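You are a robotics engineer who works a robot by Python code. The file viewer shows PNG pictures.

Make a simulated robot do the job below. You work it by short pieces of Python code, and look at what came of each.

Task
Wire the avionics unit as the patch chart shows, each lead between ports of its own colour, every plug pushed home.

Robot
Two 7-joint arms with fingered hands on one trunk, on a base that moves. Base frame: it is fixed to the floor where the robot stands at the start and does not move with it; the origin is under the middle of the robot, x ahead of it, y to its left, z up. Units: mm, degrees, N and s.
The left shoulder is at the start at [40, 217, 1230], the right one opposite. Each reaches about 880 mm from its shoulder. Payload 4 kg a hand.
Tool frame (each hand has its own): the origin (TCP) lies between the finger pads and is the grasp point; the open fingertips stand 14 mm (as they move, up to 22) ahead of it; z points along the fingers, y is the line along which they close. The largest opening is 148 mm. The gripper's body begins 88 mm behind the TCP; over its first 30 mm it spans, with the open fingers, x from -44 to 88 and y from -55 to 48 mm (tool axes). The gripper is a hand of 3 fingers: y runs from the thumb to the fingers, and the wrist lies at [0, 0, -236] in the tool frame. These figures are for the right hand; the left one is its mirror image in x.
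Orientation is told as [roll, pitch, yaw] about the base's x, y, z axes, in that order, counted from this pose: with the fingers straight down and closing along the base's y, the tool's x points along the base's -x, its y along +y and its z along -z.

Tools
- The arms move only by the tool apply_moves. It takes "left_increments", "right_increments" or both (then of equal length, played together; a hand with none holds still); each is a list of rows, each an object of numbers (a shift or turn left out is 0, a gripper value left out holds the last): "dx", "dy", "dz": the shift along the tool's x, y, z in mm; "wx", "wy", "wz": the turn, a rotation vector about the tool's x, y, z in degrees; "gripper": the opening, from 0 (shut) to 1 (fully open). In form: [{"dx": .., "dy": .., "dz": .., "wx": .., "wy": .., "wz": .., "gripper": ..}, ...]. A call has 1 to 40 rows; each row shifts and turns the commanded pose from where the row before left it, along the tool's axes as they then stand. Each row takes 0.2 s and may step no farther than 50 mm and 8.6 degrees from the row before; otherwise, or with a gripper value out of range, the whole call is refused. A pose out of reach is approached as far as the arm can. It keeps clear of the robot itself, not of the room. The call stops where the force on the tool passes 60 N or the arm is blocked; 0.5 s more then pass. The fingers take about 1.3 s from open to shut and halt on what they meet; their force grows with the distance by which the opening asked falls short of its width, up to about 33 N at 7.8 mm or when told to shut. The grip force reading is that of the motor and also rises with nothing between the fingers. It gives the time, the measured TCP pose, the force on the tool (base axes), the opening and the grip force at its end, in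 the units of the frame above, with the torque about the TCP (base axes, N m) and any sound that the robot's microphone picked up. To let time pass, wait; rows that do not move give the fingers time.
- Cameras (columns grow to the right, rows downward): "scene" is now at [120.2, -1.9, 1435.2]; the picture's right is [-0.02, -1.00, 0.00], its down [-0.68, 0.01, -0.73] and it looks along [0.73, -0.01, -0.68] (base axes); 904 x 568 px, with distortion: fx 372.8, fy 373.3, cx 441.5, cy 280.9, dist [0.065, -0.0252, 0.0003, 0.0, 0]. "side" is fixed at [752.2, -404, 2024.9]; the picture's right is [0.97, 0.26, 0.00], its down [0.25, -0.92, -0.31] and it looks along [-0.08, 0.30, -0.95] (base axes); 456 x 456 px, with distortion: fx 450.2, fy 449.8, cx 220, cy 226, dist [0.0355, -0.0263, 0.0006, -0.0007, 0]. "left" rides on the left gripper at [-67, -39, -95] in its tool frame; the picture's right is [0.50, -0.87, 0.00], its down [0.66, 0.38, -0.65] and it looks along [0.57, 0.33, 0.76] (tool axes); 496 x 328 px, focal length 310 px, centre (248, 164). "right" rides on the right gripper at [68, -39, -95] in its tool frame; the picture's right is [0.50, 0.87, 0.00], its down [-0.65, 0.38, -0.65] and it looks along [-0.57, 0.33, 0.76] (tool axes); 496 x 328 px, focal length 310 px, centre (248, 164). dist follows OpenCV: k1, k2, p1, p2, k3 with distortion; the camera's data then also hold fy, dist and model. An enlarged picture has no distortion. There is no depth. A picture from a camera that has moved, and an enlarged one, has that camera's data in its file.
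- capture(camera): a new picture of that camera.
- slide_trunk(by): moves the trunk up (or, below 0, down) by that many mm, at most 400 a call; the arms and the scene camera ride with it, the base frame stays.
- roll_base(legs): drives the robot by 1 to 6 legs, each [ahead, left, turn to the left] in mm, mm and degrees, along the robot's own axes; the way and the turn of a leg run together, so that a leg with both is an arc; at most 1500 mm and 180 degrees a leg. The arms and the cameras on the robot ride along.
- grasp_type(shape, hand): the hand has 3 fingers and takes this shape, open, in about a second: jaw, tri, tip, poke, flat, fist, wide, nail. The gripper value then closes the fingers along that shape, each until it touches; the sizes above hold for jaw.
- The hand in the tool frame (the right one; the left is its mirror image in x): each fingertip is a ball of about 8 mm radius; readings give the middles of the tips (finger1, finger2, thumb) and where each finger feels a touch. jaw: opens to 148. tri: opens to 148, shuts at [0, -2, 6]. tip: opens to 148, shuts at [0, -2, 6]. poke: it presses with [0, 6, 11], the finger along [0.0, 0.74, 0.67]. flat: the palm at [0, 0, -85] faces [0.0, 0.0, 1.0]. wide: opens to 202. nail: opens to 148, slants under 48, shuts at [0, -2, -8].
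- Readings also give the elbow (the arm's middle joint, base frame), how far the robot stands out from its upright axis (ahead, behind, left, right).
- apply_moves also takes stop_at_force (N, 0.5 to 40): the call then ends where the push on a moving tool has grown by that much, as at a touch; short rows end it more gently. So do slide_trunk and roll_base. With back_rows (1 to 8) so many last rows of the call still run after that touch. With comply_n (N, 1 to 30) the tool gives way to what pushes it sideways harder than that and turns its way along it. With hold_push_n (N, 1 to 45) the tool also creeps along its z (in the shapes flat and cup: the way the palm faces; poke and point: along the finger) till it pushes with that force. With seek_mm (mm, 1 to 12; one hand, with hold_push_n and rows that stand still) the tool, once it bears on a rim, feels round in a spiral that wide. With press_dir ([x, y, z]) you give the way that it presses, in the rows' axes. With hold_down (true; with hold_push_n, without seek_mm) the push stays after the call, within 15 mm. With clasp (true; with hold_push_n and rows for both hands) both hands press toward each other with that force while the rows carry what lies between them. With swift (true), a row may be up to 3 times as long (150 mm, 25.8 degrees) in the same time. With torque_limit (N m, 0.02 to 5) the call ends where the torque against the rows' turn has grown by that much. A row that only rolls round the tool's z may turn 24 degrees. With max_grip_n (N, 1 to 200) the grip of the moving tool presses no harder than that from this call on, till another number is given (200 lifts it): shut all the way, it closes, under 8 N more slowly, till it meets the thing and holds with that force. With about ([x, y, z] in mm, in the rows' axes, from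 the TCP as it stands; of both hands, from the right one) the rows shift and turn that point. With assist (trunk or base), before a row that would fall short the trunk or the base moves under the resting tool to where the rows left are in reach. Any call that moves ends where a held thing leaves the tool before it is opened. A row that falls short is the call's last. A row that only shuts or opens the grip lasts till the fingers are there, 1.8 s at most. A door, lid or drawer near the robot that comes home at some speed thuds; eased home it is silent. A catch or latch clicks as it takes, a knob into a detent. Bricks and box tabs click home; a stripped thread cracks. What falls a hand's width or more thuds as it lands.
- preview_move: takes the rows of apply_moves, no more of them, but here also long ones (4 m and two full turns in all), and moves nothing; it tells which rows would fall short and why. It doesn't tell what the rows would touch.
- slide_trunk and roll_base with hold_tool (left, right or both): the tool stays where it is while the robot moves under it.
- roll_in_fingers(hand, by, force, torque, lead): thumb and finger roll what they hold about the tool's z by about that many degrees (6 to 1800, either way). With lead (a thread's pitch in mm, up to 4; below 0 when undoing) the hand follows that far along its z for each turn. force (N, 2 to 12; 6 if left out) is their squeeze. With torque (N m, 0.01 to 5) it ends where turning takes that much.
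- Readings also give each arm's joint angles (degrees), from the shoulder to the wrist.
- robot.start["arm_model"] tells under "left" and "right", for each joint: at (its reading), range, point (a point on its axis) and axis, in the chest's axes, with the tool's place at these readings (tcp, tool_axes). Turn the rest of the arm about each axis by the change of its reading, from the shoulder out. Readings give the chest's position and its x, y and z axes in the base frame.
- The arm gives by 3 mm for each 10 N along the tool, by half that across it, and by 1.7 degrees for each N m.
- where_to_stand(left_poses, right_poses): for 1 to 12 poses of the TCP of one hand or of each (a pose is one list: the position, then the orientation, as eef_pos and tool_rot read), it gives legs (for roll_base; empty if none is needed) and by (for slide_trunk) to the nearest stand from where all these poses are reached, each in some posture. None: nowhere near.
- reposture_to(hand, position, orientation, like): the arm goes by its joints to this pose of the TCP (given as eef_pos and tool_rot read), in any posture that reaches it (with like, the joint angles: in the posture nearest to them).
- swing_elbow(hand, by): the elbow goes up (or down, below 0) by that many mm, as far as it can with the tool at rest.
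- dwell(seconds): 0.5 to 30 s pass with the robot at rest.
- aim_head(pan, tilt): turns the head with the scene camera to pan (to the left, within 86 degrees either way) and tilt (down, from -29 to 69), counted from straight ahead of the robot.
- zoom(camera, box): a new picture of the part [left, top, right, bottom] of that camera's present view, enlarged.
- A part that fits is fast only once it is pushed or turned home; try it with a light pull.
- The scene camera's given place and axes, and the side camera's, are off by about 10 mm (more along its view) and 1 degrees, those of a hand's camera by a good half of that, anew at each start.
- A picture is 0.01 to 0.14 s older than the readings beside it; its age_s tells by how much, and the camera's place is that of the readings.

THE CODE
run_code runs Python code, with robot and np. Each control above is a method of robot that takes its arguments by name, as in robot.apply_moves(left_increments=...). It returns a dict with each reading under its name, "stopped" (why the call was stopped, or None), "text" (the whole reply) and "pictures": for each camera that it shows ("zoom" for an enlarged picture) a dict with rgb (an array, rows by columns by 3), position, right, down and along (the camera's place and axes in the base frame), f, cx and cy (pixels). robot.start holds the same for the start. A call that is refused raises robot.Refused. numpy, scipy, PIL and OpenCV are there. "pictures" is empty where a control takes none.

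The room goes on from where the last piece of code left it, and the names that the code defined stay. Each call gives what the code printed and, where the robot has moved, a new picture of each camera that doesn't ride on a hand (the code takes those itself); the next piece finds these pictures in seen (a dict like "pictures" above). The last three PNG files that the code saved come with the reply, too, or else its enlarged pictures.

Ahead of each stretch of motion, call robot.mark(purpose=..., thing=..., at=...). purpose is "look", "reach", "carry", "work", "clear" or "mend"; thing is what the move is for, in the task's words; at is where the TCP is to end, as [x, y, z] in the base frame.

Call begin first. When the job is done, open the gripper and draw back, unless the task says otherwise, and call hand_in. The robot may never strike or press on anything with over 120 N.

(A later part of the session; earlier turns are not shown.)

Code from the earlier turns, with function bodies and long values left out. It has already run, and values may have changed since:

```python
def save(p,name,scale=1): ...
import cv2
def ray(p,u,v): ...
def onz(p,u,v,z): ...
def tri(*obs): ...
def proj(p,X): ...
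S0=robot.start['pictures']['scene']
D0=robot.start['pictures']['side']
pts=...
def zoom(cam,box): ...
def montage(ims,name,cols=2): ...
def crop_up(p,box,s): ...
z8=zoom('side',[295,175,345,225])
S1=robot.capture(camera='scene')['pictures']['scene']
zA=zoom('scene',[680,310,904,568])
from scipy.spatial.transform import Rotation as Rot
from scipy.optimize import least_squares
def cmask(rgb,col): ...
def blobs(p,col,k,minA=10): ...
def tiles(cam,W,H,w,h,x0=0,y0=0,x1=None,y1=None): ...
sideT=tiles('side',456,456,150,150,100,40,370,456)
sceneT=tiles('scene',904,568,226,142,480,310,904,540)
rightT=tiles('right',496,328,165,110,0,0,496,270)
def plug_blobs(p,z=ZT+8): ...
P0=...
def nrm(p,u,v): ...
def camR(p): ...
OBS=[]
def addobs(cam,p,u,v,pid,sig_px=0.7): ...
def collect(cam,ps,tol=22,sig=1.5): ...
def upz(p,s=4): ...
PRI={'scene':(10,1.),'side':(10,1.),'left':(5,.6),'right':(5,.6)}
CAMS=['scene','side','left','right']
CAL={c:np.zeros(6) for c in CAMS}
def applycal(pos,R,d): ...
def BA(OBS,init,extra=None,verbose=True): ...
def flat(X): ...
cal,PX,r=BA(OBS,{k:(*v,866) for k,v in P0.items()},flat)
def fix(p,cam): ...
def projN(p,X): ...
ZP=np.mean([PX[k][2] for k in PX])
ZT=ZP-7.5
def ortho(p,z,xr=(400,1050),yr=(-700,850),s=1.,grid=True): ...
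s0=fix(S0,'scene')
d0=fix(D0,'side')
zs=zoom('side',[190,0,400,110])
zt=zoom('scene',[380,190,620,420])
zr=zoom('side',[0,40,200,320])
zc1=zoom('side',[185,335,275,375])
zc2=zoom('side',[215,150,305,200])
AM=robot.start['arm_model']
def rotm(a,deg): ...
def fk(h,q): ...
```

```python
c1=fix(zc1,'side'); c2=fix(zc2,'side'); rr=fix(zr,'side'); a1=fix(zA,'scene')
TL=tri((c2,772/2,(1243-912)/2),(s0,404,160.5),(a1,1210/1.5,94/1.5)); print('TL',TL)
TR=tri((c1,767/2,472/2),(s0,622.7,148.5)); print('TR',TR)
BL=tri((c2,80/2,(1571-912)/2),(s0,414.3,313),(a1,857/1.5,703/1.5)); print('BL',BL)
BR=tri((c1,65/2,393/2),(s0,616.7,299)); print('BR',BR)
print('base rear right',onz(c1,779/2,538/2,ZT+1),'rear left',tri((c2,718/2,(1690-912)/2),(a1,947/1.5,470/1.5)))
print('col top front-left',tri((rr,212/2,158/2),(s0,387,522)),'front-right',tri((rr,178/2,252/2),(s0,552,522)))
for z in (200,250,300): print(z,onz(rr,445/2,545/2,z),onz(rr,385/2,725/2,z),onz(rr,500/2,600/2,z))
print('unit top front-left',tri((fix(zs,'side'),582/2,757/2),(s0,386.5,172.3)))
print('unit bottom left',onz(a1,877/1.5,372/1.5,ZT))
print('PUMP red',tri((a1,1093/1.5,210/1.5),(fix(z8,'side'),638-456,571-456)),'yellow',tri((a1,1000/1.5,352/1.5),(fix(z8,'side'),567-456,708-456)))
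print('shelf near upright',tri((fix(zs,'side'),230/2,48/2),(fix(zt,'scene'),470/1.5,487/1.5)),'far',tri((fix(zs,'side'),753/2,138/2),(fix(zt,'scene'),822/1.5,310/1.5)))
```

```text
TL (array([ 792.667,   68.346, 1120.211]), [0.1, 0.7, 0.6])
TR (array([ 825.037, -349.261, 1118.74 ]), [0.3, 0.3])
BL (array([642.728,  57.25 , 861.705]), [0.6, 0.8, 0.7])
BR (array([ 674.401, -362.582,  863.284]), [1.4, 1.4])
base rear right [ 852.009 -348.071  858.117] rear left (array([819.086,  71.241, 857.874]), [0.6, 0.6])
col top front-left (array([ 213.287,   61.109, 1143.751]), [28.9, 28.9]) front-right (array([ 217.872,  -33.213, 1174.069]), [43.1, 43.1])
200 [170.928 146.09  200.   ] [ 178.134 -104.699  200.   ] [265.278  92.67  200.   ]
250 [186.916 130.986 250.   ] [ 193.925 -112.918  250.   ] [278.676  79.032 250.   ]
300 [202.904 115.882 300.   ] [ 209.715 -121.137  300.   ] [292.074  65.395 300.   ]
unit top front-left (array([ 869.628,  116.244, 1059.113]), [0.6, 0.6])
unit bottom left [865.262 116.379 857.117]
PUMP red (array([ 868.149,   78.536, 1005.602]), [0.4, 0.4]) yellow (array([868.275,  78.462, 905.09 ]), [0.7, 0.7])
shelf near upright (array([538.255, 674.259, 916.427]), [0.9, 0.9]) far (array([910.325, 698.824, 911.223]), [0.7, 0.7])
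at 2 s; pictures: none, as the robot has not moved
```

```python
from scipy.interpolate import CubicSpline, PchipInterpolator
from scipy.spatial.transform import RotationSpline
R00=np.diag([-1.,1,-1])
def rpy2R(rpy): return Rot.from_euler('xyz',rpy,degrees=True).as_matrix()@R00
def R2rpy(R): return Rot.from_matrix(R@R00).as_euler('xyz',degrees=True)
Rz=lambda a:rotm([0,0,1],a); Ry=lambda a:rotm([0,1,0],a); Rx=lambda a:rotm([1,0,0],a)
ST=dict(r) if isinstance(r,dict) else None
ST=dict(robot.start)
def upd(res):
    global ST
    for k,v in res.items():
        if k not in('pictures',): ST[k]=v
    return res
def pose(h): return np.array(ST[h+'_eef_pos'],float), rpy2R(ST[h+'_tool_rot'])
GRIP={'left':1.0,'right':1.0}
def plan(h,wps,v=40.,w=8.,ramp=3,start=None,n=None):
    """wps: list of (p,R,grip or None). Returns absolute poses per row on one smooth path."""
    p0,R0=start if start else pose(h)
    P=[p0];Rs=[R0];G=[GRIP[h]]
    for wp in wps:
        P.append(np.array(wp[0],float) if wp[0] is not None else P[-1]); Rs.append(wp[1] if wp[1] is not None else Rs[-1]); G.append(wp[2] if len(wp)>2 and wp[2] is not None else G[-1])
    s=[0]
    for i in range(1,len(P)):
        d=np.linalg.norm(P[i]-P[i-1]); a=np.degrees(Rot.from_matrix(Rs[i-1].T@Rs[i]).magnitude())
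        s.append(s[-1]+max(d/v,a/w,0.05))
    s=np.array(s); fp=PchipInterpolator(s,np.array(P)); fg=PchipInterpolator(s,G)
    rr=Rot.from_matrix(np.array(Rs))
    # rotation: pchip on sign-continuous quaternions
    Q=rr.as_quat()
    for i in range(1,len(Q)):
        if Q[i]@Q[i-1]<0:Q[i]=-Q[i]
    fq=PchipInterpolator(s,Q)
    u=np.linspace(0,s[-1],600); pp=fp(u); qq=Rot.from_quat(fq(u))
    c=np.maximum(np.linalg.norm(np.diff(pp,axis=0),axis=1)/v,np.degrees((qq[:-1].inv()*qq[1:]).magnitude())/w)+1e-6
    c=np.r_[0,np.cumsum(c)]; L=c[-1]
    N=1
    while True:
        k=np.arange(N); sp=np.minimum(1,np.minimum((k+.7)/ramp,(N-k-.3)/ramp))
        if sp.sum()>=L and (n is None or N>=n):break
        N+=1
    cs=np.cumsum(sp)/sp.sum()*L; uu=np.interp(cs,c,u)
    return [(fp(x),Rot.from_quat(fq(x)).as_matrix(),float(np.clip(fg(x),0,1))) for x in uu]
def rows_of(h,path,start=None):
    p,R=start if start else pose(h); out=[]
    for q,S,g in path:
        d=R.T@(q-p); wv=np.degrees(Rot.from_matrix(R.T@S).as_rotvec())
        out.append(dict(dx=float(d[0]),dy=float(d[1]),dz=float(d[2]),wx=float(wv[0]),wy=float(wv[1]),wz=float(wv[2]),gripper=g)); p,R=q,S
    return out
def brief(h):
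    print(h,'t',ST['t'],'pos',np.round(ST[h+'_eef_pos'],1),'rpy',np.round(ST[h+'_tool_rot'],1),'F',np.round(ST[h+'_wrist_force'],1),'M',np.round(ST[h+'_moment'],2),'open',ST[h+'_opening'],'gf',ST[h+'_finger_force'])
    print('   q',np.round(ST[h+'_joint angles'],0),'elbow',np.round(ST[h+'_elbow'],0),'tips',np.round(ST[h+'_fingertips'],1).tolist(), {k:v for k,v in ST.items() if k.startswith(h) and 'touch' in k})
def run_rows(rows,**kw):
    """rows: dict hand->rows"""
    n=max(len(r) for r in rows.values())
    rows={h:r+[dict(gripper=r[-1].get('gripper',GRIP[h]))]*(n-len(r)) for h,r in rows.items()}
    for i in range(0,n,40):
        for k in list(ST):
            if 'touch' in k: del ST[k]
        res=upd(robot.apply_moves(**{h+'_increments':r[i:i+40] for h,r in rows.items()},**kw))
        for h,r in rows.items():
            gs=[x['gripper'] for x in r[i:i+40] if 'gripper' in x]
            if gs: GRIP[h]=gs[-1]
        extra=[l for l in res['text'].split('\n') if not any(l.startswith(k) for k in ('t:','left_','right_','trunk travel','robot x','stands out','chest ','head pan'))]
        if res['stopped'] or extra: print('STOP:',res['stopped'],extra)
        if res['stopped']: break
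    return res
def go(h,wps,v=40.,w=8.,ramp=3,n=None,quiet=False,**kw):
    res=run_rows({h:rows_of(h,plan(h,wps,v,w,ramp,n=n))},**kw)
    if not quiet: brief(h)
    return res
def prev(h,wps,v=40.,w=8.):
    rows=rows_of(h,plan(h,wps,v,w))
    if len(rows)>40: rows=rows_of(h,plan(h,wps,2*v,2*w))
    t=robot.preview_move(**{h+'_increments':rows})['text']; print(len(rows),'rows:',t); return t
def chest():
    return np.array(ST['chest position'],float),np.array(ST['chest axes'],float).T
def ik(h,p,R,q0,cp=None,cR=None,wq=0.02):
    if cp is None: cp,cR=chest()
    pl=cR.T@(p-cp); Rl=cR.T@R; lo,hi=np.array(AM[h]['range']).T
    def f(q):
        a,b,_,_=fk(h,q); return np.r_[a-pl,np.degrees(Rot.from_matrix(Rl.T@b).as_rotvec())*4,wq*(q-q0)]
    s=least_squares(f,np.clip(q0,lo+1,hi-1),bounds=(lo,hi),xtol=1e-5,ftol=1e-5)
    return s.x,np.linalg.norm(s.fun[:6]),cp+cR@fk(h,s.x)[2][3]
def track(h,path,base=None,q0=None,every=1,show=True):
    cp,cR=chest() if base is None else (np.array([base[0],base[1],base[3]],float),Rz(base[2]))
    q=np.array(ST[h+'_joint angles'],float) if q0 is None else q0; worst=0
    for i,(p,R,g) in enumerate(path):
        q,e,el=ik(h,p,R,q,cp,cR); worst=max(worst,e)
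        if show and (i%every==0 or i==len(path)-1): print(i,p.round(0),q.round(0),'err',round(e,1),'elbow',el.round(0))
    return q,worst
def Rlean(az,lean):
    # thumb towards azimuth az, fingers tilted from straight down towards az by lean (wrist behind)
    return Rz(az)@Ry(-lean)@Rz(90)@R00
print(Rlean(0,55), Rlean(0,55)@[0,-1,0])
CH_G=np.array([799.,-141,1099]); 
cp=np.array([235,-180,1229.5])
for lean in (-10,-15,-25):
    print(lean,ik('left',CH_G,Rlean(4.4,lean),np.array([121.8,38,-88,60,-107,130,20]),cp,Rz(3)))
print(ik('left',np.array([700,632,1099.]),Rlean(93.3,-15),np.array([121.8,38,-88,60,-107,130,90]),np.array([225,60,1229.5]),Rz(3)))
```

```text
[[-0.    -0.574  0.819]
 [-1.     0.     0.   ]
 [-0.    -0.819 -0.574]] [ 0.574 -0.     0.819]
-10 (array([ 102.694,    0.184,  -98.158,   46.344, -111.111,  124.303,    4.463]), np.float64(0.014622607783052119), array([ 616.418,   28.379, 1308.054]))
-15 (array([ 102.227,   -4.825, -102.318,   33.521, -110.894,  132.235,   -8.08 ]), np.float64(0.0394404912282906), array([ 615.382,   -3.105, 1302.218]))
-25 (array([  99.471,  -13.356, -111.205,   10.983, -118.227,  152.909,  -36.057]), np.float64(16.168125916762975), array([ 609.487,  -55.108, 1278.591]))
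(array([ 107.933,   58.109, -105.533,   44.941, -112.052,  124.481,   34.861]), np.float64(0.019961190708865637), array([ 441.946,  583.48 , 1290.609]))
at 2 s; pictures: none, as the robot has not moved
```

```python
robot.mark(purpose='reach',thing='patch chart',at=[800,-141,1103])
res=upd(robot.roll_base(legs=[[228,-232,3.2]])); print(res['stopped'],ST['robot x, y, heading'],ST['chest position'])
res=upd(robot.aim_head(pan=0,tilt=42)); brief('left'); brief('right')
print([k for k in res])
```

```text
None [240.5, -226.3, 3.6] [245.2, -223.2, 1228.6]
left t 6.2 pos [ 645.6  -22.8 1234.7] rpy [0.  0.1 3.3] F [ 1.1  0.6 -0.2] M [ 0.01 -0.03 -0.01] open 148.2 gf 0.0
   q [ 122.   38.  -88.  105. -107.  130.  -66.] elbow [ 515.  212. 1389.] tips [[-70.6, 40.6, 5.7], [70.5, 40.8, 5.6], [-0.6, -81.7, 6.2]] {}
right t 6.2 pos [ 687.9 -410.8 1314.8] rpy [0.1 0.  3.5] F [-0.3 -0.6  1.3] M [-0.01  0.   -0.02] open 148.0 gf 0.0
   q [ 134.   37.  -96.   88. -110.  142.   90.] elbow [ 532. -617. 1441.] tips [[70.6, 40.8, 5.3], [-71.1, 40.9, 5.5], [-0.1, -82.1, 6.3]] {}
['stopped', 'text', 't', 'left_eef_pos', 'left_tool_rot', 'left_wrist_force', 'left_moment', 'left_opening', 'left_finger_force', 'left_shape', 'left_fingertips', 'left_joint angles', 'left_elbow', 'right_eef_pos', 'right_tool_rot', 'right_wrist_force', 'right_moment', 'right_opening', 'right_finger_force', 'right_shape', 'right_fingertips', 'right_joint angles', 'right_elbow', 'trunk travel left (down, up)', 'robot x, y, heading', 'stands out', 'chest position', 'chest axes', 'head pan, tilt', 'pictures']
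at 6 s; pictures: scene, side
```

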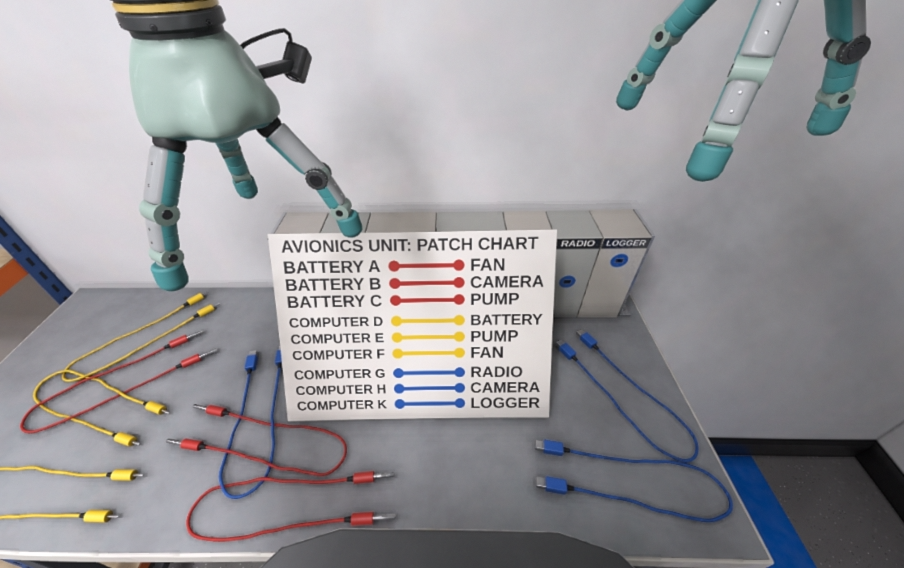

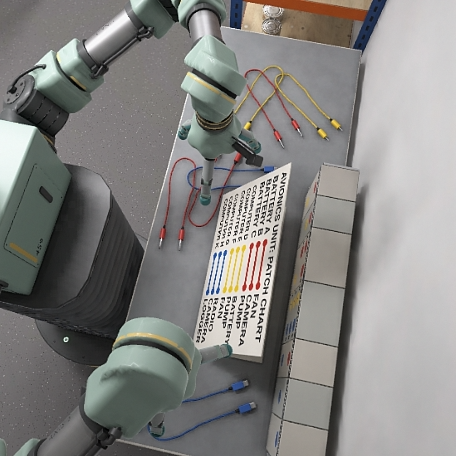

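```python
for k in PX: P0[k]=tuple(PX[k][:2])
S2=robot.capture(camera='scene')['pictures']['scene']; s2=fix(S2,'scene')
sceneT2=tiles('scene',904,568,226,142,30,280,760,550)
for p in sceneT2:
    pf=fix(p,'scene')
    for col,c,A,X in plug_blobs(pf,ZP):
        k=min((k for k in P0 if k[0].lower()==col),key=lambda k:np.hypot(*(X[:2]-P0[k])))
        if np.hypot(*(X[:2]-P0[k]))<15: print(k,(X[:2]-P0[k]).round(1),end='; ')
print()
collect('scene',sceneT2)
leftT=tiles('left',496,328,165,110); collect('left',leftT)
cal,PX,r=BA(OBS,PX,flat); CAL.update(cal); ZP=np.mean([PX[k][2] for k in PX]); print(ZP)
for k in PX: P0[k]=tuple(PX[k][:2])
s0=fix(S0,'scene'); s2=fix(S2,'scene'); c1=fix(zc1,'side'); c2=fix(zc2,'side'); a1=fix(zA,'scene')
TL=tri((c2,772/2,(1243-912)/2),(s0,404,160.5),(a1,1210/1.5,94/1.5),(s2,269,235)); print('TL',TL)
TR=tri((c1,767/2,472/2),(s0,622.7,148.5),(s2,556,229)); print('TR',TR)
save(robot.capture(camera='left')['pictures']['left'],'a.png',2)
top=(TL[0]+TR[0])/2; yawc=np.degrees(np.arctan2(TR[0][0]-TL[0][0],TL[0][1]-TR[0][1])); print(top,yawc)
dn=Rz(yawc)@np.array([-.503,0,-.864]); bk=Rz(yawc)@np.array([.864,0,-.503])
Cc=top+25*dn+2*bk; Rc=Rlean(yawc,-17); Gc=Cc-Rc@np.array([0,-3.3,6]); print(Gc)
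pre=Gc-60*dn*np.array([.7,1,1])
wps=[(pre+[-45,25,40],Rlean(yawc-25,-8),0.55),(pre,Rc,0.42)]
track('left',plan('left',wps+[(Gc,Rc,.42)]),every=3)
prev('left',wps+[(Gc,Rc,.42)])
```

```text
R1b [ 0.4 -0.9]; R1a [ 0.5 -0.8]; R2b [1.1 0.2]; Y3b [-0.2 -1.3]; Y3a [ 0.1 -1.2]; Y2b [ 0.9 -1.6]; R1a [ 0.6 -0.6]; R2b [1.2 0.2]; R2a [1.2 0.5]; Y2b [ 1.1 -1.5]; Y2a [ 1.  -1.9]; Y1b [ 1.2 -1.5]; R2a [1.2 0.5]; Y2a [ 1.1 -1.9]; Y1b [ 1.3 -1.6]; Y1a [ 1.3 -1.5]; R1b [ 0.4 -0.9]; R1a [ 0.5 -0.7]; R2b [1.2 0.2]; Y3b [-0.1 -1.2]; Y3a [ 0.  -1.1]; B1b [0.3 3.8]; B1a [ 1.8 -1.7]; R1a [ 0.7 -0.6]; R2b [1.2 0.3]; R2a [1.2 0.5]; B1b [0.7 4. ]; B1a [ 1.9 -1.7]; R2a [1.2 0.5]; R3b [ 1.2 -0.4]; R3a [ 1.2 -0.3]; R3b [ 1.2 -0.3]; R3a [ 1.2 -0.2]; B3b [0.4 1.3]; B3a [2.  3.2]; B2b [1.  0.2]; B2b [1.  0.2]; B2a [1.2 0.2]; B3b [0.4 1.3]; B3a [1.9 3.1]; B2b [1.  0.2]; B2b [1.1 0.2]; B2a [1.1 0.2]; 
scene ['B1a', 'B1b', 'B2a', 'B2b', 'B3a', 'B3b', 'R1a', 'R1b', 'R2a', 'R2b', 'R3a', 'R3b', 'Y1a', 'Y1b', 'Y2a', 'Y2b', 'Y3a']
left ['R2a', 'R2b', 'R3a', 'Y1a', 'Y1b', 'Y2a', 'Y2b']
scene [ 3.46  1.77  6.45  0.06 -1.45  0.02] rms 0.6 46
side [ 3.68  2.5   7.58  0.49  0.21 -0.61] rms 0.36 17
left [-1.54  1.88 -4.73  0.13 -0.45 -0.05] rms 0.2 7
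right [-1.64 -1.97  1.09  0.51 -0.1   0.06] rms 0.2 9
859.6947028079564
TL (array([ 794.748,   71.126, 1115.767]), [0.5, 0.6, 1.7, 1.4])
TR (array([ 828.218, -346.452, 1115.568]), [0.9, 1.3, 1.7])
[ 811.483 -137.663 1115.667] 4.582674890912597
[ 799.274 -138.641 1099.764]
0 [ 649.  -25. 1235.] [ 121.   37.  -89.  103. -108.  130.  -66.] err 0.0 elbow [ 518.  208. 1391.]
3 [ 687.  -53. 1229.] [ 119.   30.  -89.   94. -111.  131.  -50.] err 0.0 elbow [ 547.  170. 1390.]
6 [ 732.  -84. 1213.] [ 116.   21.  -92.   80. -115.  134.  -34.] err 0.0 elbow [ 578.  118. 1381.]
9 [ 779. -113. 1190.] [ 112.   11.  -95.   60. -118.  137.  -23.] err 0.0 elbow [ 603.   53. 1365.]
12 [ 818. -134. 1161.] [ 107.  -10. -113.   11. -123.  157.  -45.] err 2.8 elbow [ 616.  -75. 1319.]
15 [ 799. -139. 1100.] [  99.  -15. -117.    2. -125.  159.  -50.] err 16.5 elbow [ 618. -102. 1271.]
16 rows: every row is in reach
left fingertips at the last pose, as now bent (base frame): [[751.0, -72.0, 1106.0], [763.0, -213.0, 1106.0], [874.0, -133.0, 1070.0]]
at 6 s; pictures: scene, side, a.png
```

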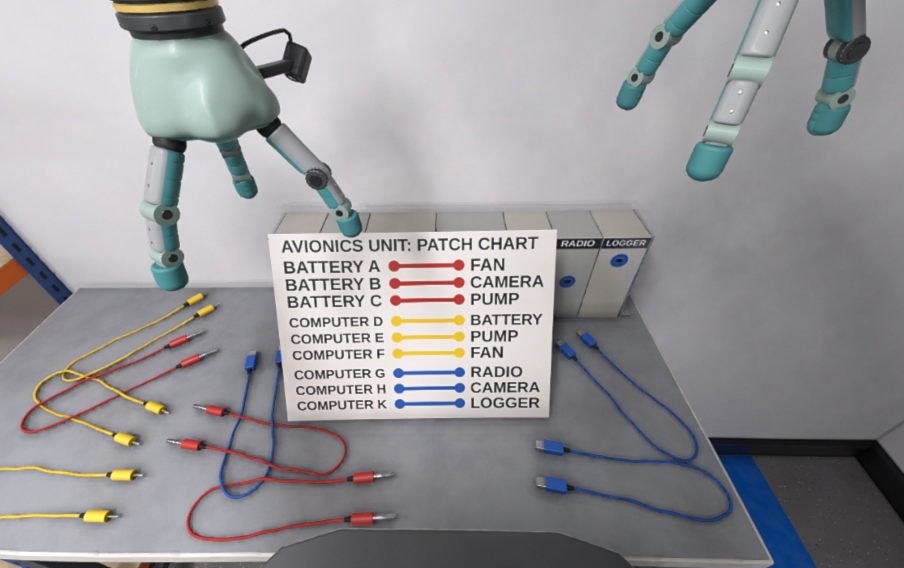

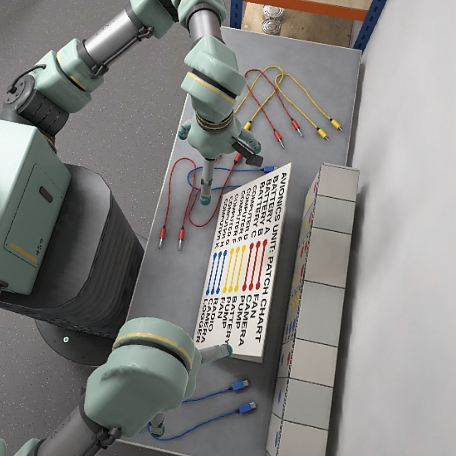

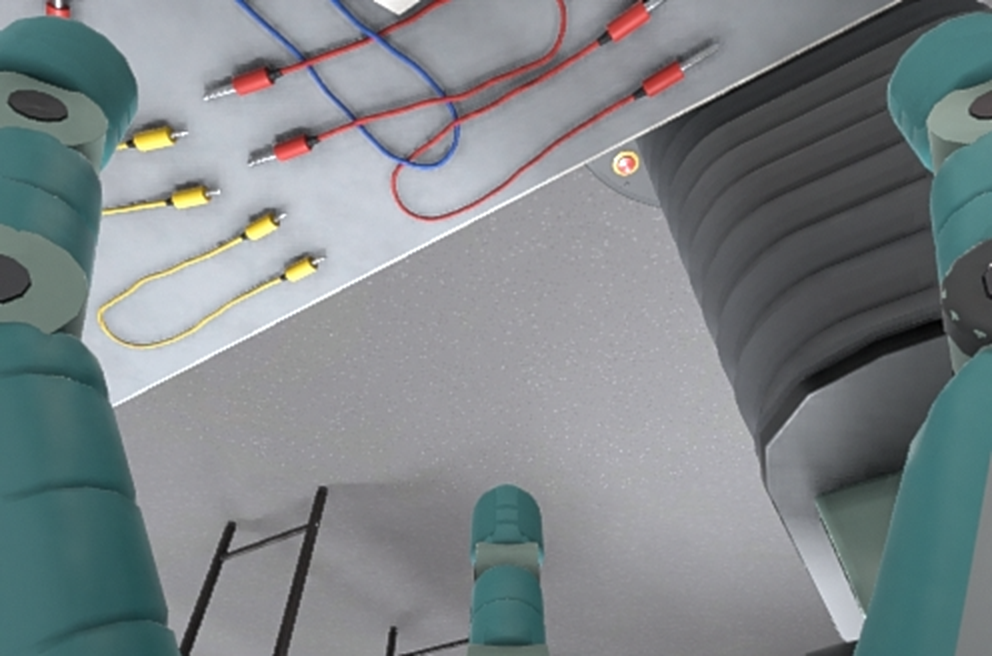

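```python
ZT=ZP-7.5
Rc=Rlean(yawc,-12); Cc=top+24*dn+2*bk; Gc=Cc-Rc@np.array([0,-3.3,6])
pre=Gc-52*dn*np.array([.75,1,1])
wps=[(pre+[-45,25,40],Rlean(yawc-25,-5),0.55),(pre,Rc,0.42)]
track('left',plan('left',wps+[(Gc,Rc,.42)]),every=5)
robot.mark(purpose='reach',thing='patch chart',at=Gc.round().tolist())
res=go('left',wps); print(res['text'])
L1=robot.capture(camera='left')['pictures']['left']; save(L1,'a.png',2)
save(zoom('scene',[300,0,520,270]),'b.png',1.5)
```

```text
0 [ 649.  -25. 1234.] [ 121.   37.  -89.  103. -108.  130.  -66.] err 0.0 elbow [ 518.  208. 1390.]
5 [ 715.  -73. 1216.] [ 116.   26.  -89.   87. -114.  131.  -37.] err 0.0 elbow [ 567.  144. 1379.]
10 [ 789. -120. 1178.] [ 110.   10.  -93.   59. -120.  135.  -15.] err 0.0 elbow [ 608.   51. 1352.]
15 [ 799. -139. 1100.] [ 100.    7.  -91.   53. -121.  132.    1.] err 0.0 elbow [ 626.   31. 1295.]
STOP: None ["left joints allow a turn about the tool's z of: [160.0, -200.0]"]
left t 10.5 pos [ 818.1 -136.  1145.8] rpy [12.1  0.2 94.7] F [ 0.4  0.1 -0.7] M [ 0.02 -0.02  0.01] open 62.7 gf 0.2
   q [ 107.    2.  -98.   40. -117.  137.  -10.] elbow [ 619.   -2. 1331.] tips [[-34.2, 19.9, 6.1], [33.1, 20.0, 6.3], [0.1, -38.9, 5.7]] {}
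t: 10.5
left_eef_pos: [818.1, -136.0, 1145.8]
left_tool_rot: [12.1, 0.2, 94.7]
left_wrist_force: [0.4, 0.1, -0.7]
left_moment: [0.02, -0.02, 0.01]
left_opening: 62.7
left_finger_force: 0.2
left_shape: jaw
left_fingertips: [[-34.2, 19.9, 6.1], [33.1, 20.0, 6.3], [0.1, -38.9, 5.7]]
left_joint angles: [106.9, 2.3, -98.1, 40.3, -117.0, 136.6, -10.4]
left_elbow: [618.9, -1.6, 1330.9]
right_eef_pos: [687.5, -411.8, 1315.1]
right_tool_rot: [0.1, 0.0, 3.5]
right_wrist_force: [0.7, 0.5, 0.7]
right_moment: [0.0, -0.01, 0.03]
right_opening: 148.0
right_finger_force: 0.1
right_shape: jaw
right_fingertips: [[70.6, 40.8, 5.3], [-71.1, 40.9, 5.5], [-0.1, -82.1, 6.3]]
right_joint angles: [133.5, 36.7, -96.4, 88.3, -110.5, 142.2, 90.4]
right_elbow: [530.4, -618.5, 1441.9]
left joints allow a turn about the tool's z of: [160.0, -200.0]
trunk travel left (down, up): [-400.0, 106.0]
robot x, y, heading: [240.4, -226.2, 3.6]
stands out: [684.0, 276.0, 276.0, 483.0]
chest position: [246.3, -223.9, 1229.0]
chest axes: [[0.9982, 0.0595, -0.0049], [-0.0595, 0.9982, 0.0008], [0.0049, -0.0006, 1.0]]
head pan, tilt: [-0.1, 42.1]
at 10 s; pictures: scene, side, a.png, b.png
```

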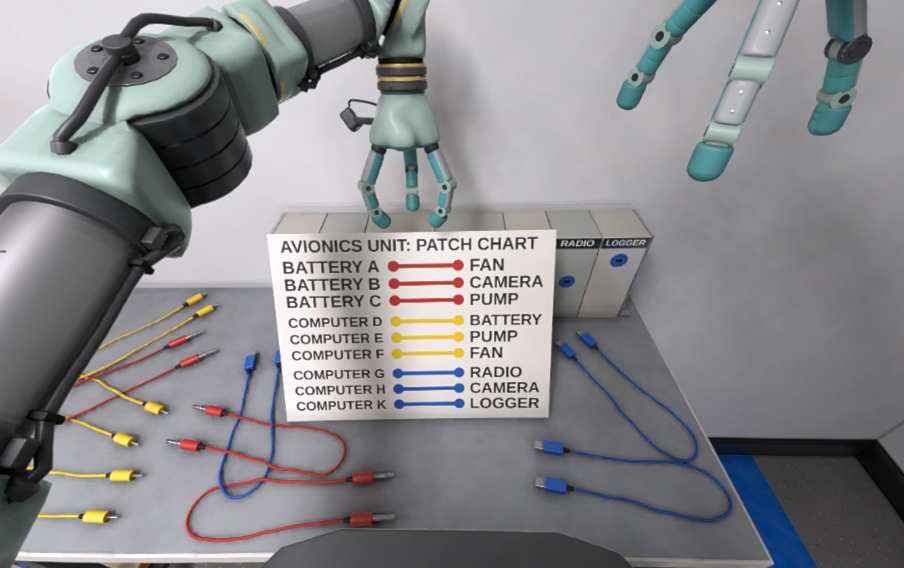

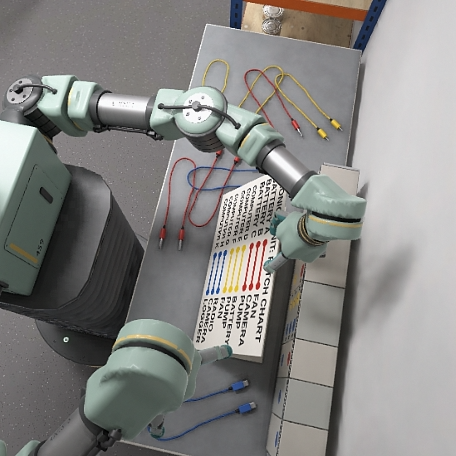

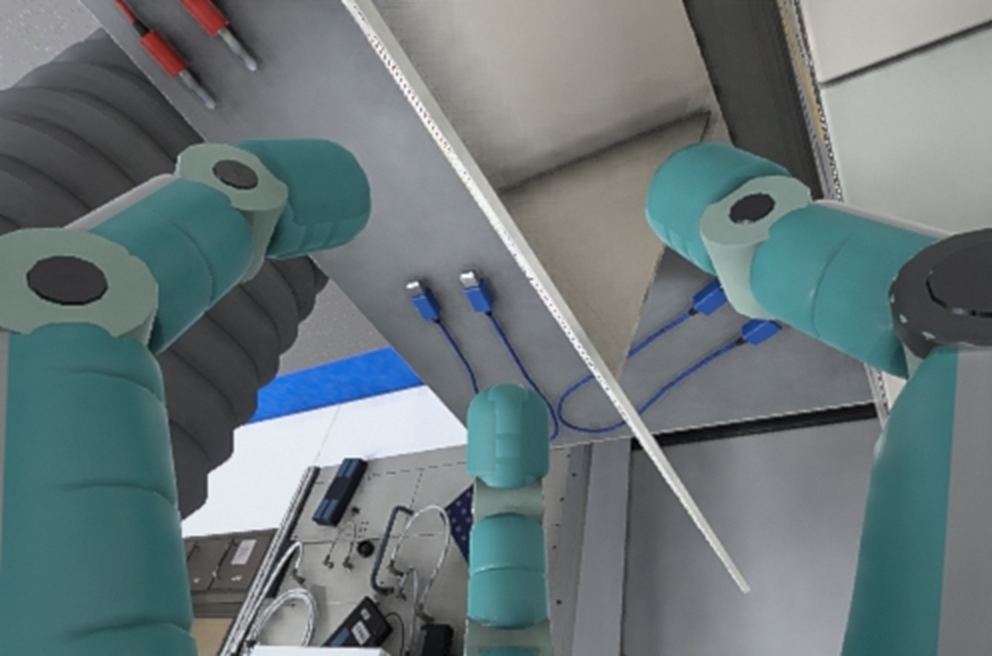

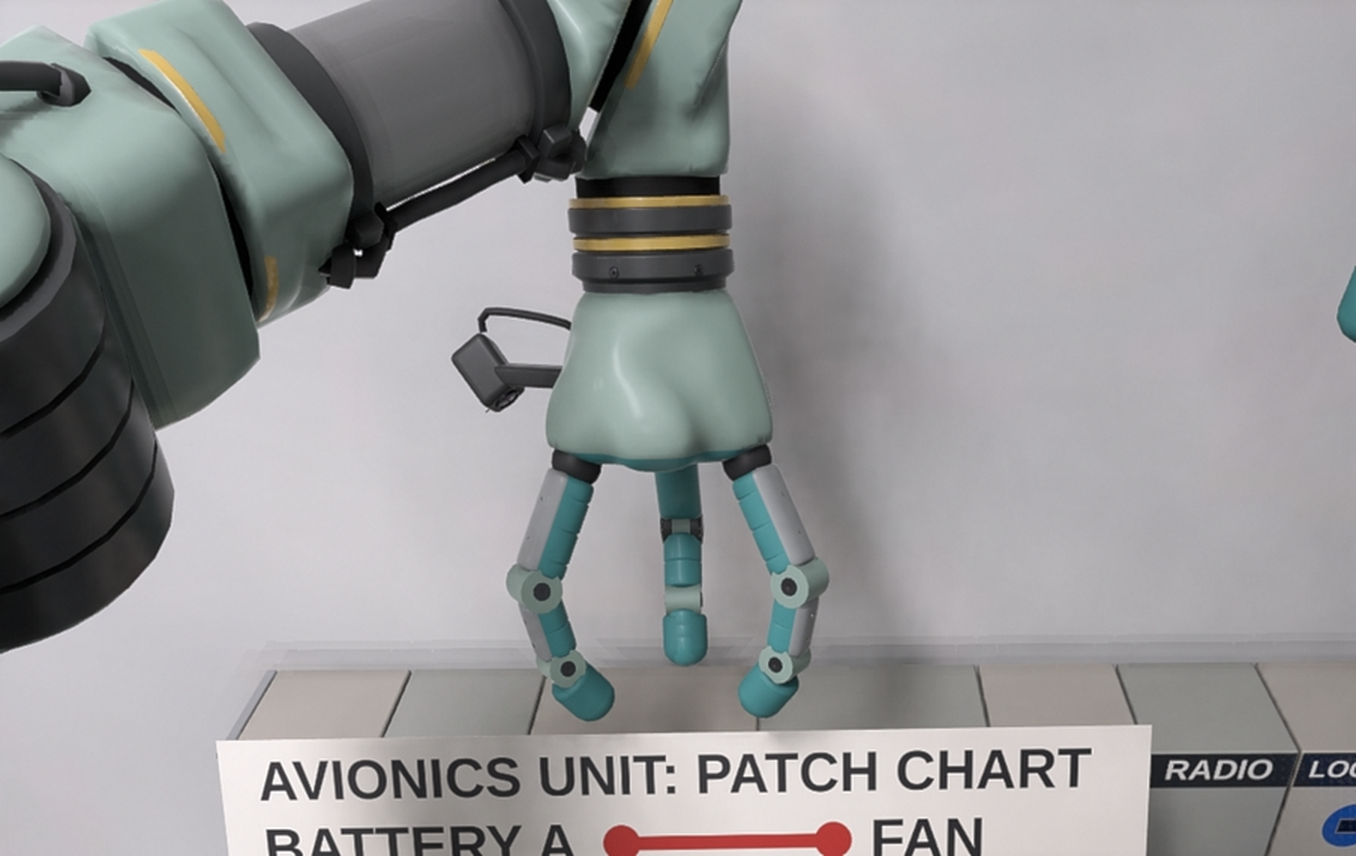

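```python
_run_rows=run_rows
def run_rows(rows,**kw):
    n=max(len(r) for r in rows.values())
    rows={h:r+[dict(gripper=r[-1].get('gripper',GRIP[h]))]*(n-len(r)) for h,r in rows.items()}
    for i in range(0,n,40):
        for k in list(ST):
            if 'touch' in k: del ST[k]
        res=upd(robot.apply_moves(**{h+'_increments':r[i:i+40] for h,r in rows.items()},**kw))
        for h,r in rows.items():
            gs=[x['gripper'] for x in r[i:i+40] if 'gripper' in x]
            if gs: GRIP[h]=gs[-1]
        extra=[l for l in res['text'].split('\n') if 'allow a turn' not in l and not any(l.startswith(k) for k in ('t:','left_','right_','trunk travel','robot x','stands out','chest ','head pan'))]
        if res['stopped'] or extra: print('STOP:',res['stopped'],extra)
        if res['stopped']: break
    return res
res=go('left',[(Gc,Rc,.3)],v=20)
robot.mark(purpose='reach',thing='patch chart',at=Gc.round().tolist())
res=run_rows({'left':[dict(gripper=0.)]},max_grip_n=12); print(res['text'])
save(robot.capture(camera='left')['pictures']['left'],'a.png',2)
save(zoom('scene',[330,110,490,260]),'b.png',1.5)
```

```text
left t 12.6 pos [ 797.6 -138.5 1101.3] rpy [12.1  0.2 94.7] F [-0.5  0.4 -0.7] M [-0.02  0.02 -0.01] open 43.7 gf 0.2
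   q [ 101.    8.  -91.   56. -120.  132.    3.] elbow [ 624.   39. 1298.] tips [[-26.0, 16.0, 5.5], [26.2, 14.9, 5.9], [0.6, -29.9, 6.0]] {}
t: 14.6
left_eef_pos: [797.4, -138.5, 1101.4]
left_tool_rot: [12.2, 0.2, 94.7]
left_wrist_force: [-0.4, 0.9, 0.4]
left_mean force: [-0.44, -0.05, 0.33]
left_moment: [0.01, 0.13, 0.02]
left_opening: 3.2
left_finger_force: 11.7
left_shape: jaw
left_fingertips: [[-6.3, 4.5, 6.0], [6.0, 5.0, 5.4], [0.1, -10.6, 5.6]]
left_touch: [-, -, [0.0, -6.1, 4.1]]
left_joint angles: [100.9, 8.0, -90.8, 55.4, -120.2, 131.6, 2.8]
left_elbow: [626.1, 39.2, 1300.5]
right_eef_pos: [687.7, -411.9, 1314.9]
right_tool_rot: [0.1, 0.0, 3.5]
right_wrist_force: [-0.1, -0.2, -0.5]
right_mean force: [0.2, -0.01, 0.12]
right_moment: [0.01, 0.0, 0.04]
right_opening: 148.0
right_finger_force: 0.0
right_shape: jaw
right_fingertips: [[70.6, 40.8, 5.3], [-71.1, 40.9, 5.5], [-0.1, -82.1, 6.3]]
right_joint angles: [133.6, 36.6, -96.5, 88.1, -110.5, 142.3, 90.3]
right_elbow: [533.6, -616.8, 1440.2]
left joints allow a turn about the tool's z of: [170.0, -190.0]
trunk travel left (down, up): [-400.0, 106.0]
robot x, y, heading: [240.3, -226.2, 3.6]
stands out: [668.0, 276.0, 305.0, 483.0]
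chest position: [244.7, -224.8, 1229.0]
chest axes: [[0.9982, 0.0595, -0.0047], [-0.0595, 0.9982, 0.0009], [0.0048, -0.0006, 1.0]]
head pan, tilt: [-0.1, 42.1]
at 15 s; pictures: scene, side, a.png, b.png
```

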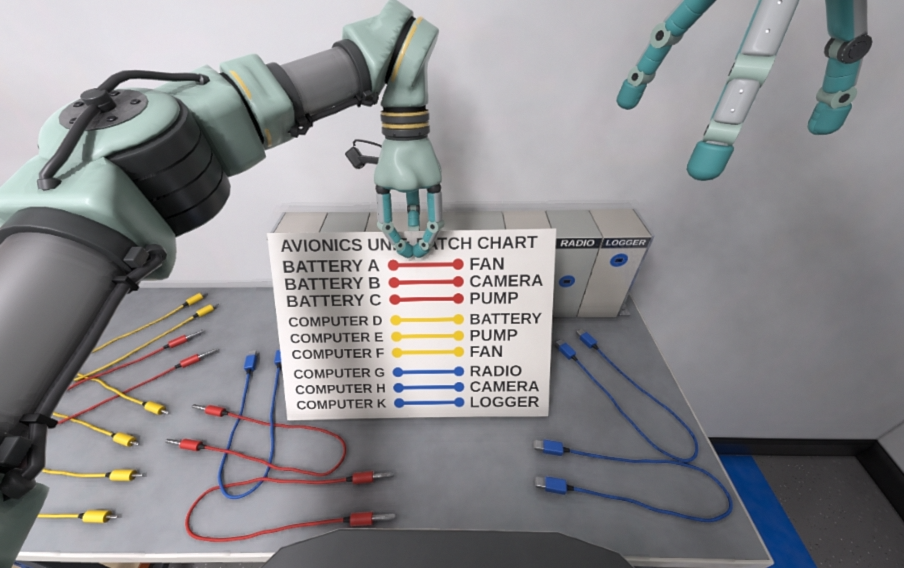

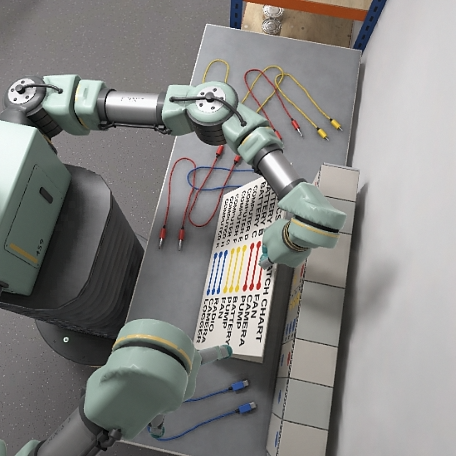

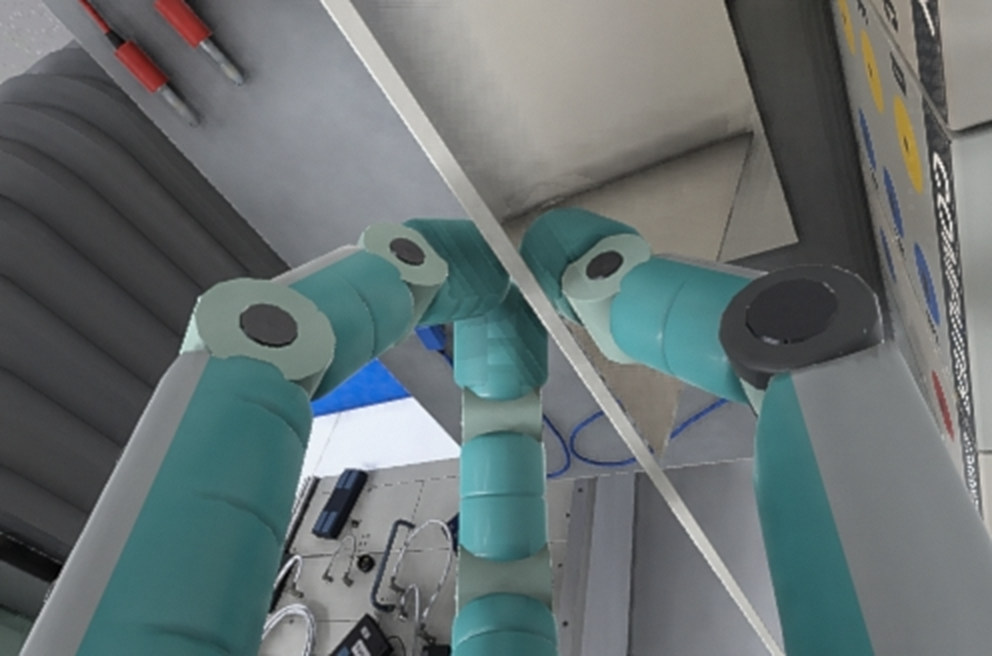

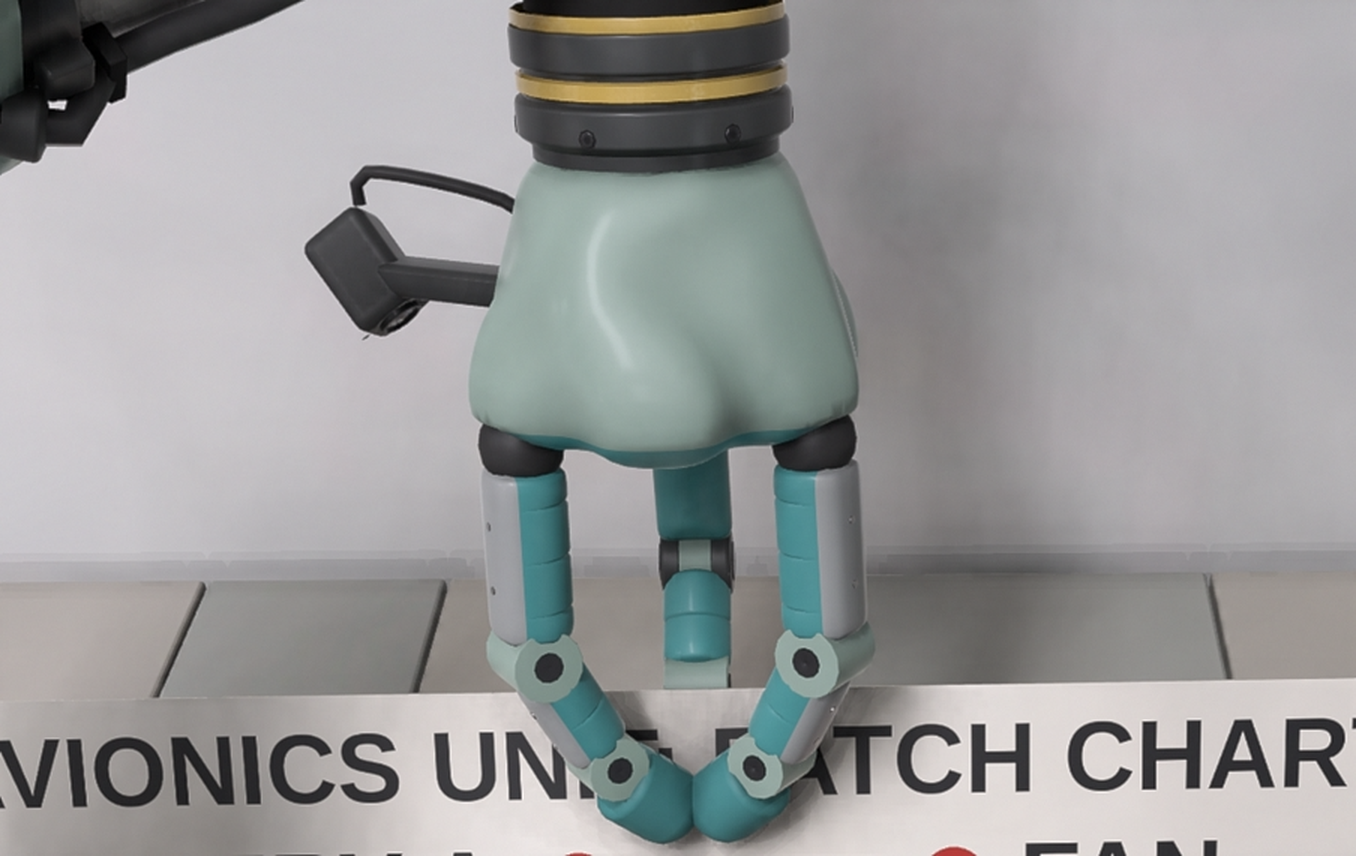

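```python
robot.mark(purpose='carry',thing='patch chart',at=[620,230,1190])
p,R=pose('left'); fw=Rz(yawc)@np.array([1.,0,0]); up=np.array([0,0,1.])
res=go('left',[(p-28*fw+20*up,R,0.)],v=8,max_grip_n=28,stop_at_force=15)
res=upd(robot.dwell(seconds=0.6)); brief('left'); print(ST['left_mean force'])
save(robot.capture(camera='left')['pictures']['left'],'a.png',2)
```

```text
left t 16.5 pos [ 770.8 -142.1 1120. ] rpy [12.1 -0.1 94.8] F [-0.2 -0.9 -0.4] M [-0.04  0.17 -0.04] open 3.5 gf 28.3
   q [ 102.   11.  -88.   65. -119.  133.    9.] elbow [ 620.   57. 1307.] tips [[-5.5, 5.1, 5.4], [4.1, 5.1, 4.8], [0.1, -8.6, 4.9]] {'left_touch': [None, None, [-0.4, -4.2, 4.4]]}
left t 17.1 pos [ 770.7 -142.2 1120.1] rpy [12.1 -0.1 94.8] F [-0.3  0.2 -0.7] M [-0.03  0.14  0.  ] open 3.5 gf 28.5
   q [ 102.   11.  -88.   65. -119.  133.    9.] elbow [ 620.   57. 1307.] tips [[-5.5, 5.1, 5.4], [4.1, 5.1, 4.8], [0.1, -8.6, 4.9]] {'left_touch': [None, None, [0.5, -3.7, 3.1]]}
[0.08, 0.77, -0.6]
at 17 s; pictures: scene, side, a.png
```

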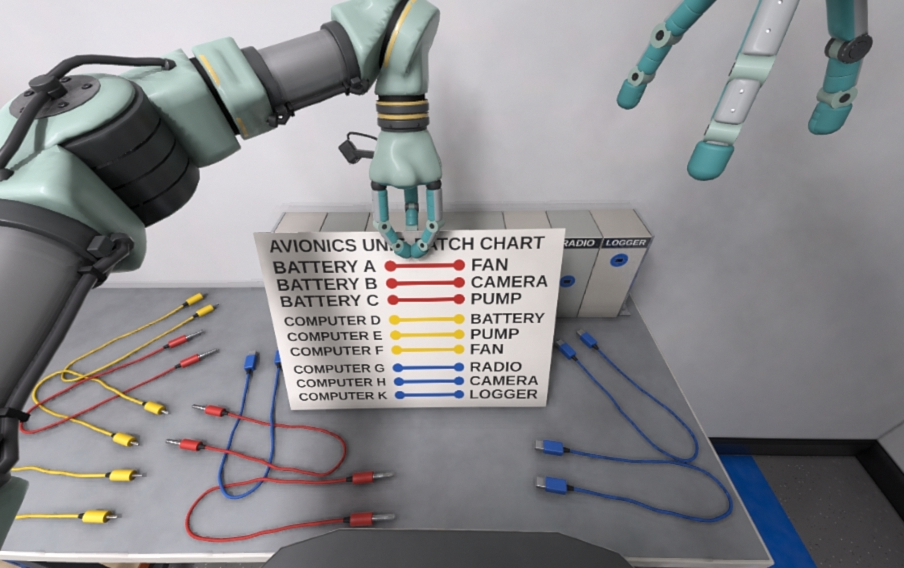

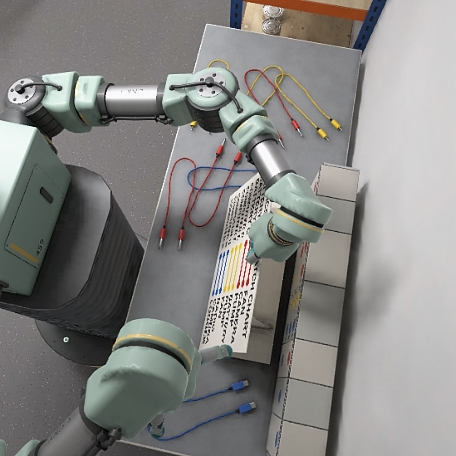

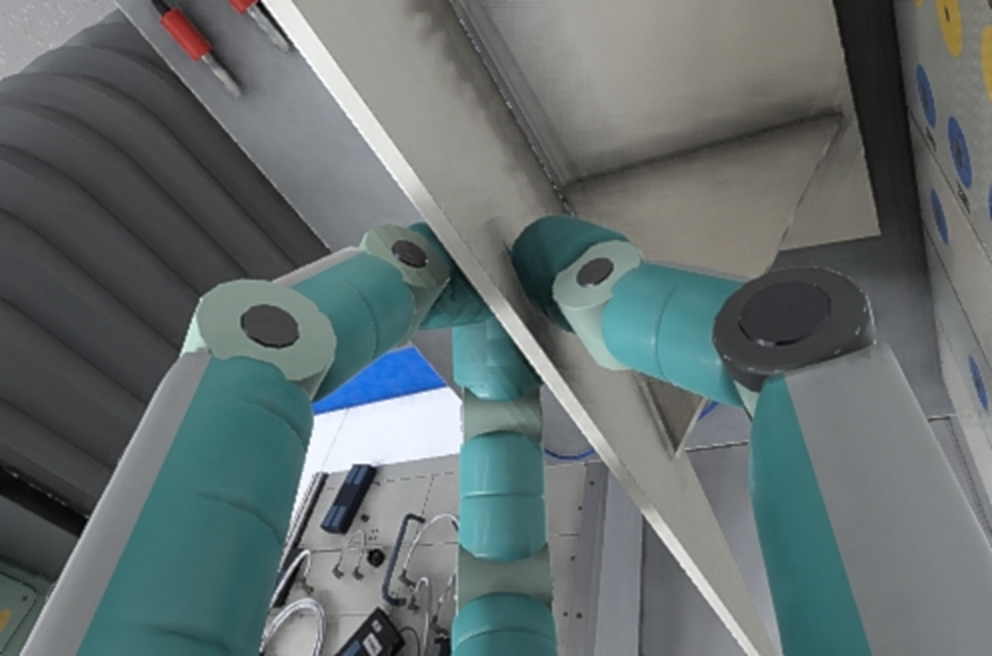

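```python
p,R=pose('left')
res=go('left',[(p-45*fw+22*up,R,0.),(p-85*fw+62*up,R,0.)],v=16,stop_at_force=None) if False else go('left',[(p-45*fw+22*up,R,0.),(p-85*fw+62*up,R,0.)],v=16)
res=upd(robot.dwell(seconds=1.0)); brief('left'); print(ST['left_mean force'])
save(robot.capture(camera='left')['pictures']['left'],'a.png',2)
```

```text
left t 19.6 pos [ 685.4 -148.5 1182.2] rpy [12.  -0.2 94.8] F [ 0.1 -0.3 -1.5] M [0.   0.01 0.04] open 3.5 gf 27.9
   q [ 106.   17.  -80.   86. -117.  140.   23.] elbow [ 603.   92. 1334.] tips [[-5.4, 4.1, 5.1], [4.5, 3.7, 5.0], [-0.1, -8.0, 4.5]] {'left_touch': [None, None, [0.2, -3.6, 5.0]]}
left t 20.6 pos [ 685.2 -148.3 1182.1] rpy [12.  -0.2 94.8] F [-0.5  0.7 -3.4] M [-0.01 -0.01 -0.01] open 3.5 gf 28.2
   q [ 106.   17.  -80.   86. -117.  140.   23.] elbow [ 603.   92. 1334.] tips [[-5.4, 4.1, 5.1], [4.5, 3.7, 5.0], [-0.1, -8.0, 4.5]] {'left_touch': [None, None, [0.0, -4.3, 4.9]]}
[0.03, 0.21, -2.67]
at 21 s; pictures: scene, side, a.png
```

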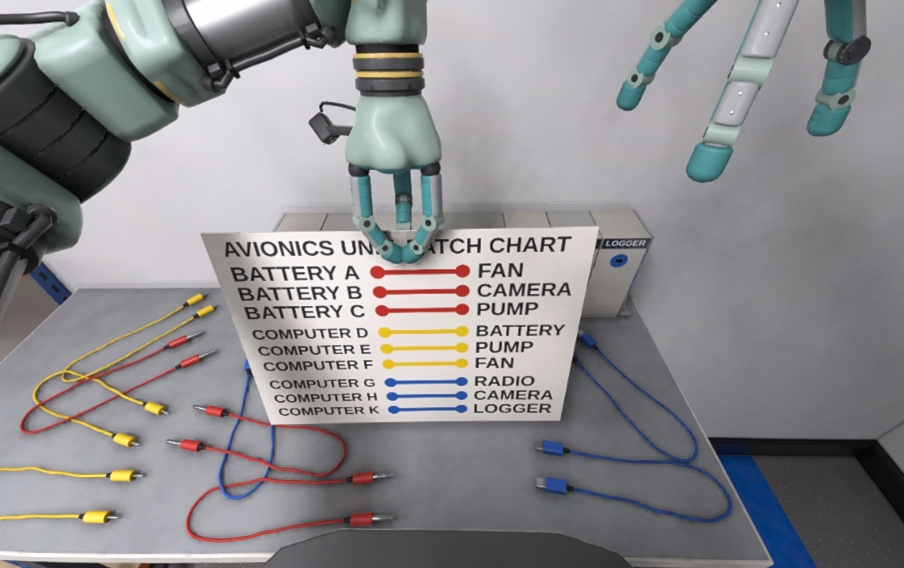

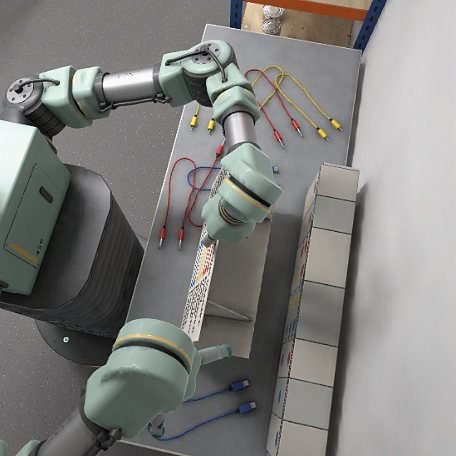

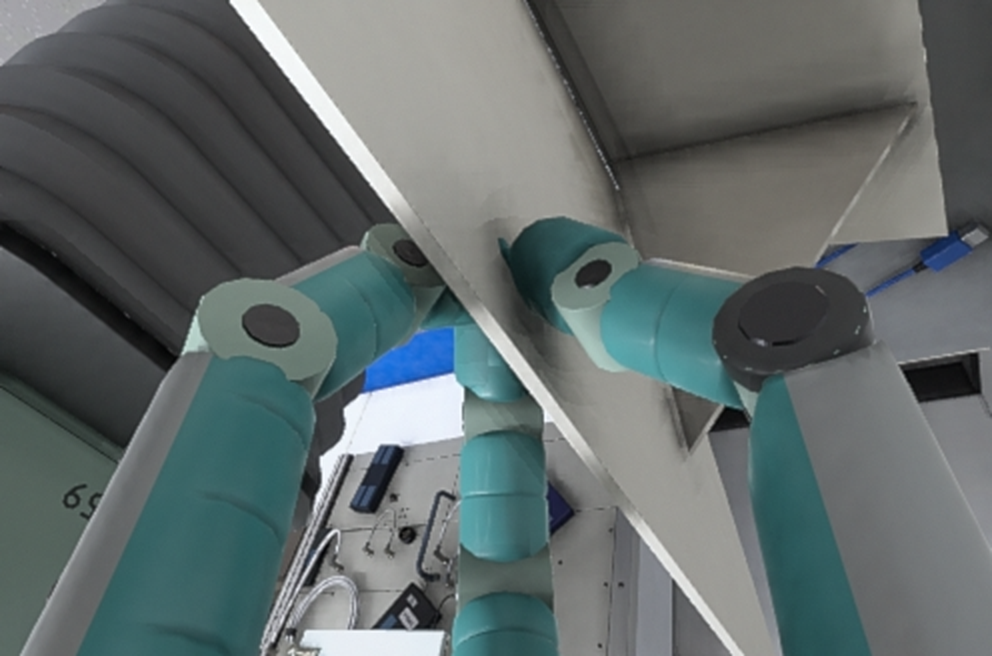

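```python
p,R=pose('left')
tgt=np.array([645.,290,1170]); robot.mark(purpose='carry',thing='patch chart',at=tgt.tolist())
track('left',plan('left',[(tgt,R,0.)],v=28,ramp=6),every=6)
res=go('left',[(tgt,R,0.)],v=28,ramp=6)
res=upd(robot.dwell(seconds=0.8)); print(ST['left_mean force'])
LH0=robot.capture(camera='left')['pictures']['left']; save(LH0,'a.png',2)
zu=zoom('scene',[270,195,670,335]); save(zu,'b.png',2)
```

```text
0 [ 685. -145. 1182.] [ 106.   17.  -80.   85. -117.  140.   22.] err 0.0 elbow [ 606.   93. 1333.]
6 [ 675.  -36. 1179.] [ 108.   33.  -84.   93. -117.  141.   13.] err 0.0 elbow [ 565.  184. 1333.]
12 [ 660.  124. 1175.] [ 116.   51.  -98.   92. -121.  143.  -11.] err 0.0 elbow [ 480.  273. 1340.]
18 [ 647.  267. 1171.] [ 127.   60. -116.   79. -128.  145.  -39.] err 0.0 elbow [ 424.  305. 1345.]
21 [ 645.  290. 1170.] [ 128.   60. -118.   76. -129.  145.  -43.] err 0.0 elbow [ 420.  307. 1346.]
left t 26.4 pos [ 648.5  289.3 1169.6] rpy [12.  -0.1 94.8] F [ 0.  -0.5 -2.7] M [0.03 0.   0.01] open 3.5 gf 28.3
   q [ 130.   60. -120.   76. -128.  144.  -43.] elbow [ 416.  308. 1348.] tips [[-5.4, 4.1, 5.1], [4.5, 3.7, 5.0], [-0.1, -8.0, 4.5]] {'left_touch': [None, None, [0.2, -3.2, 4.7]]}
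[0.1, 0.15, -2.98]
at 27 s; pictures: scene, side, a.png, b.png
```

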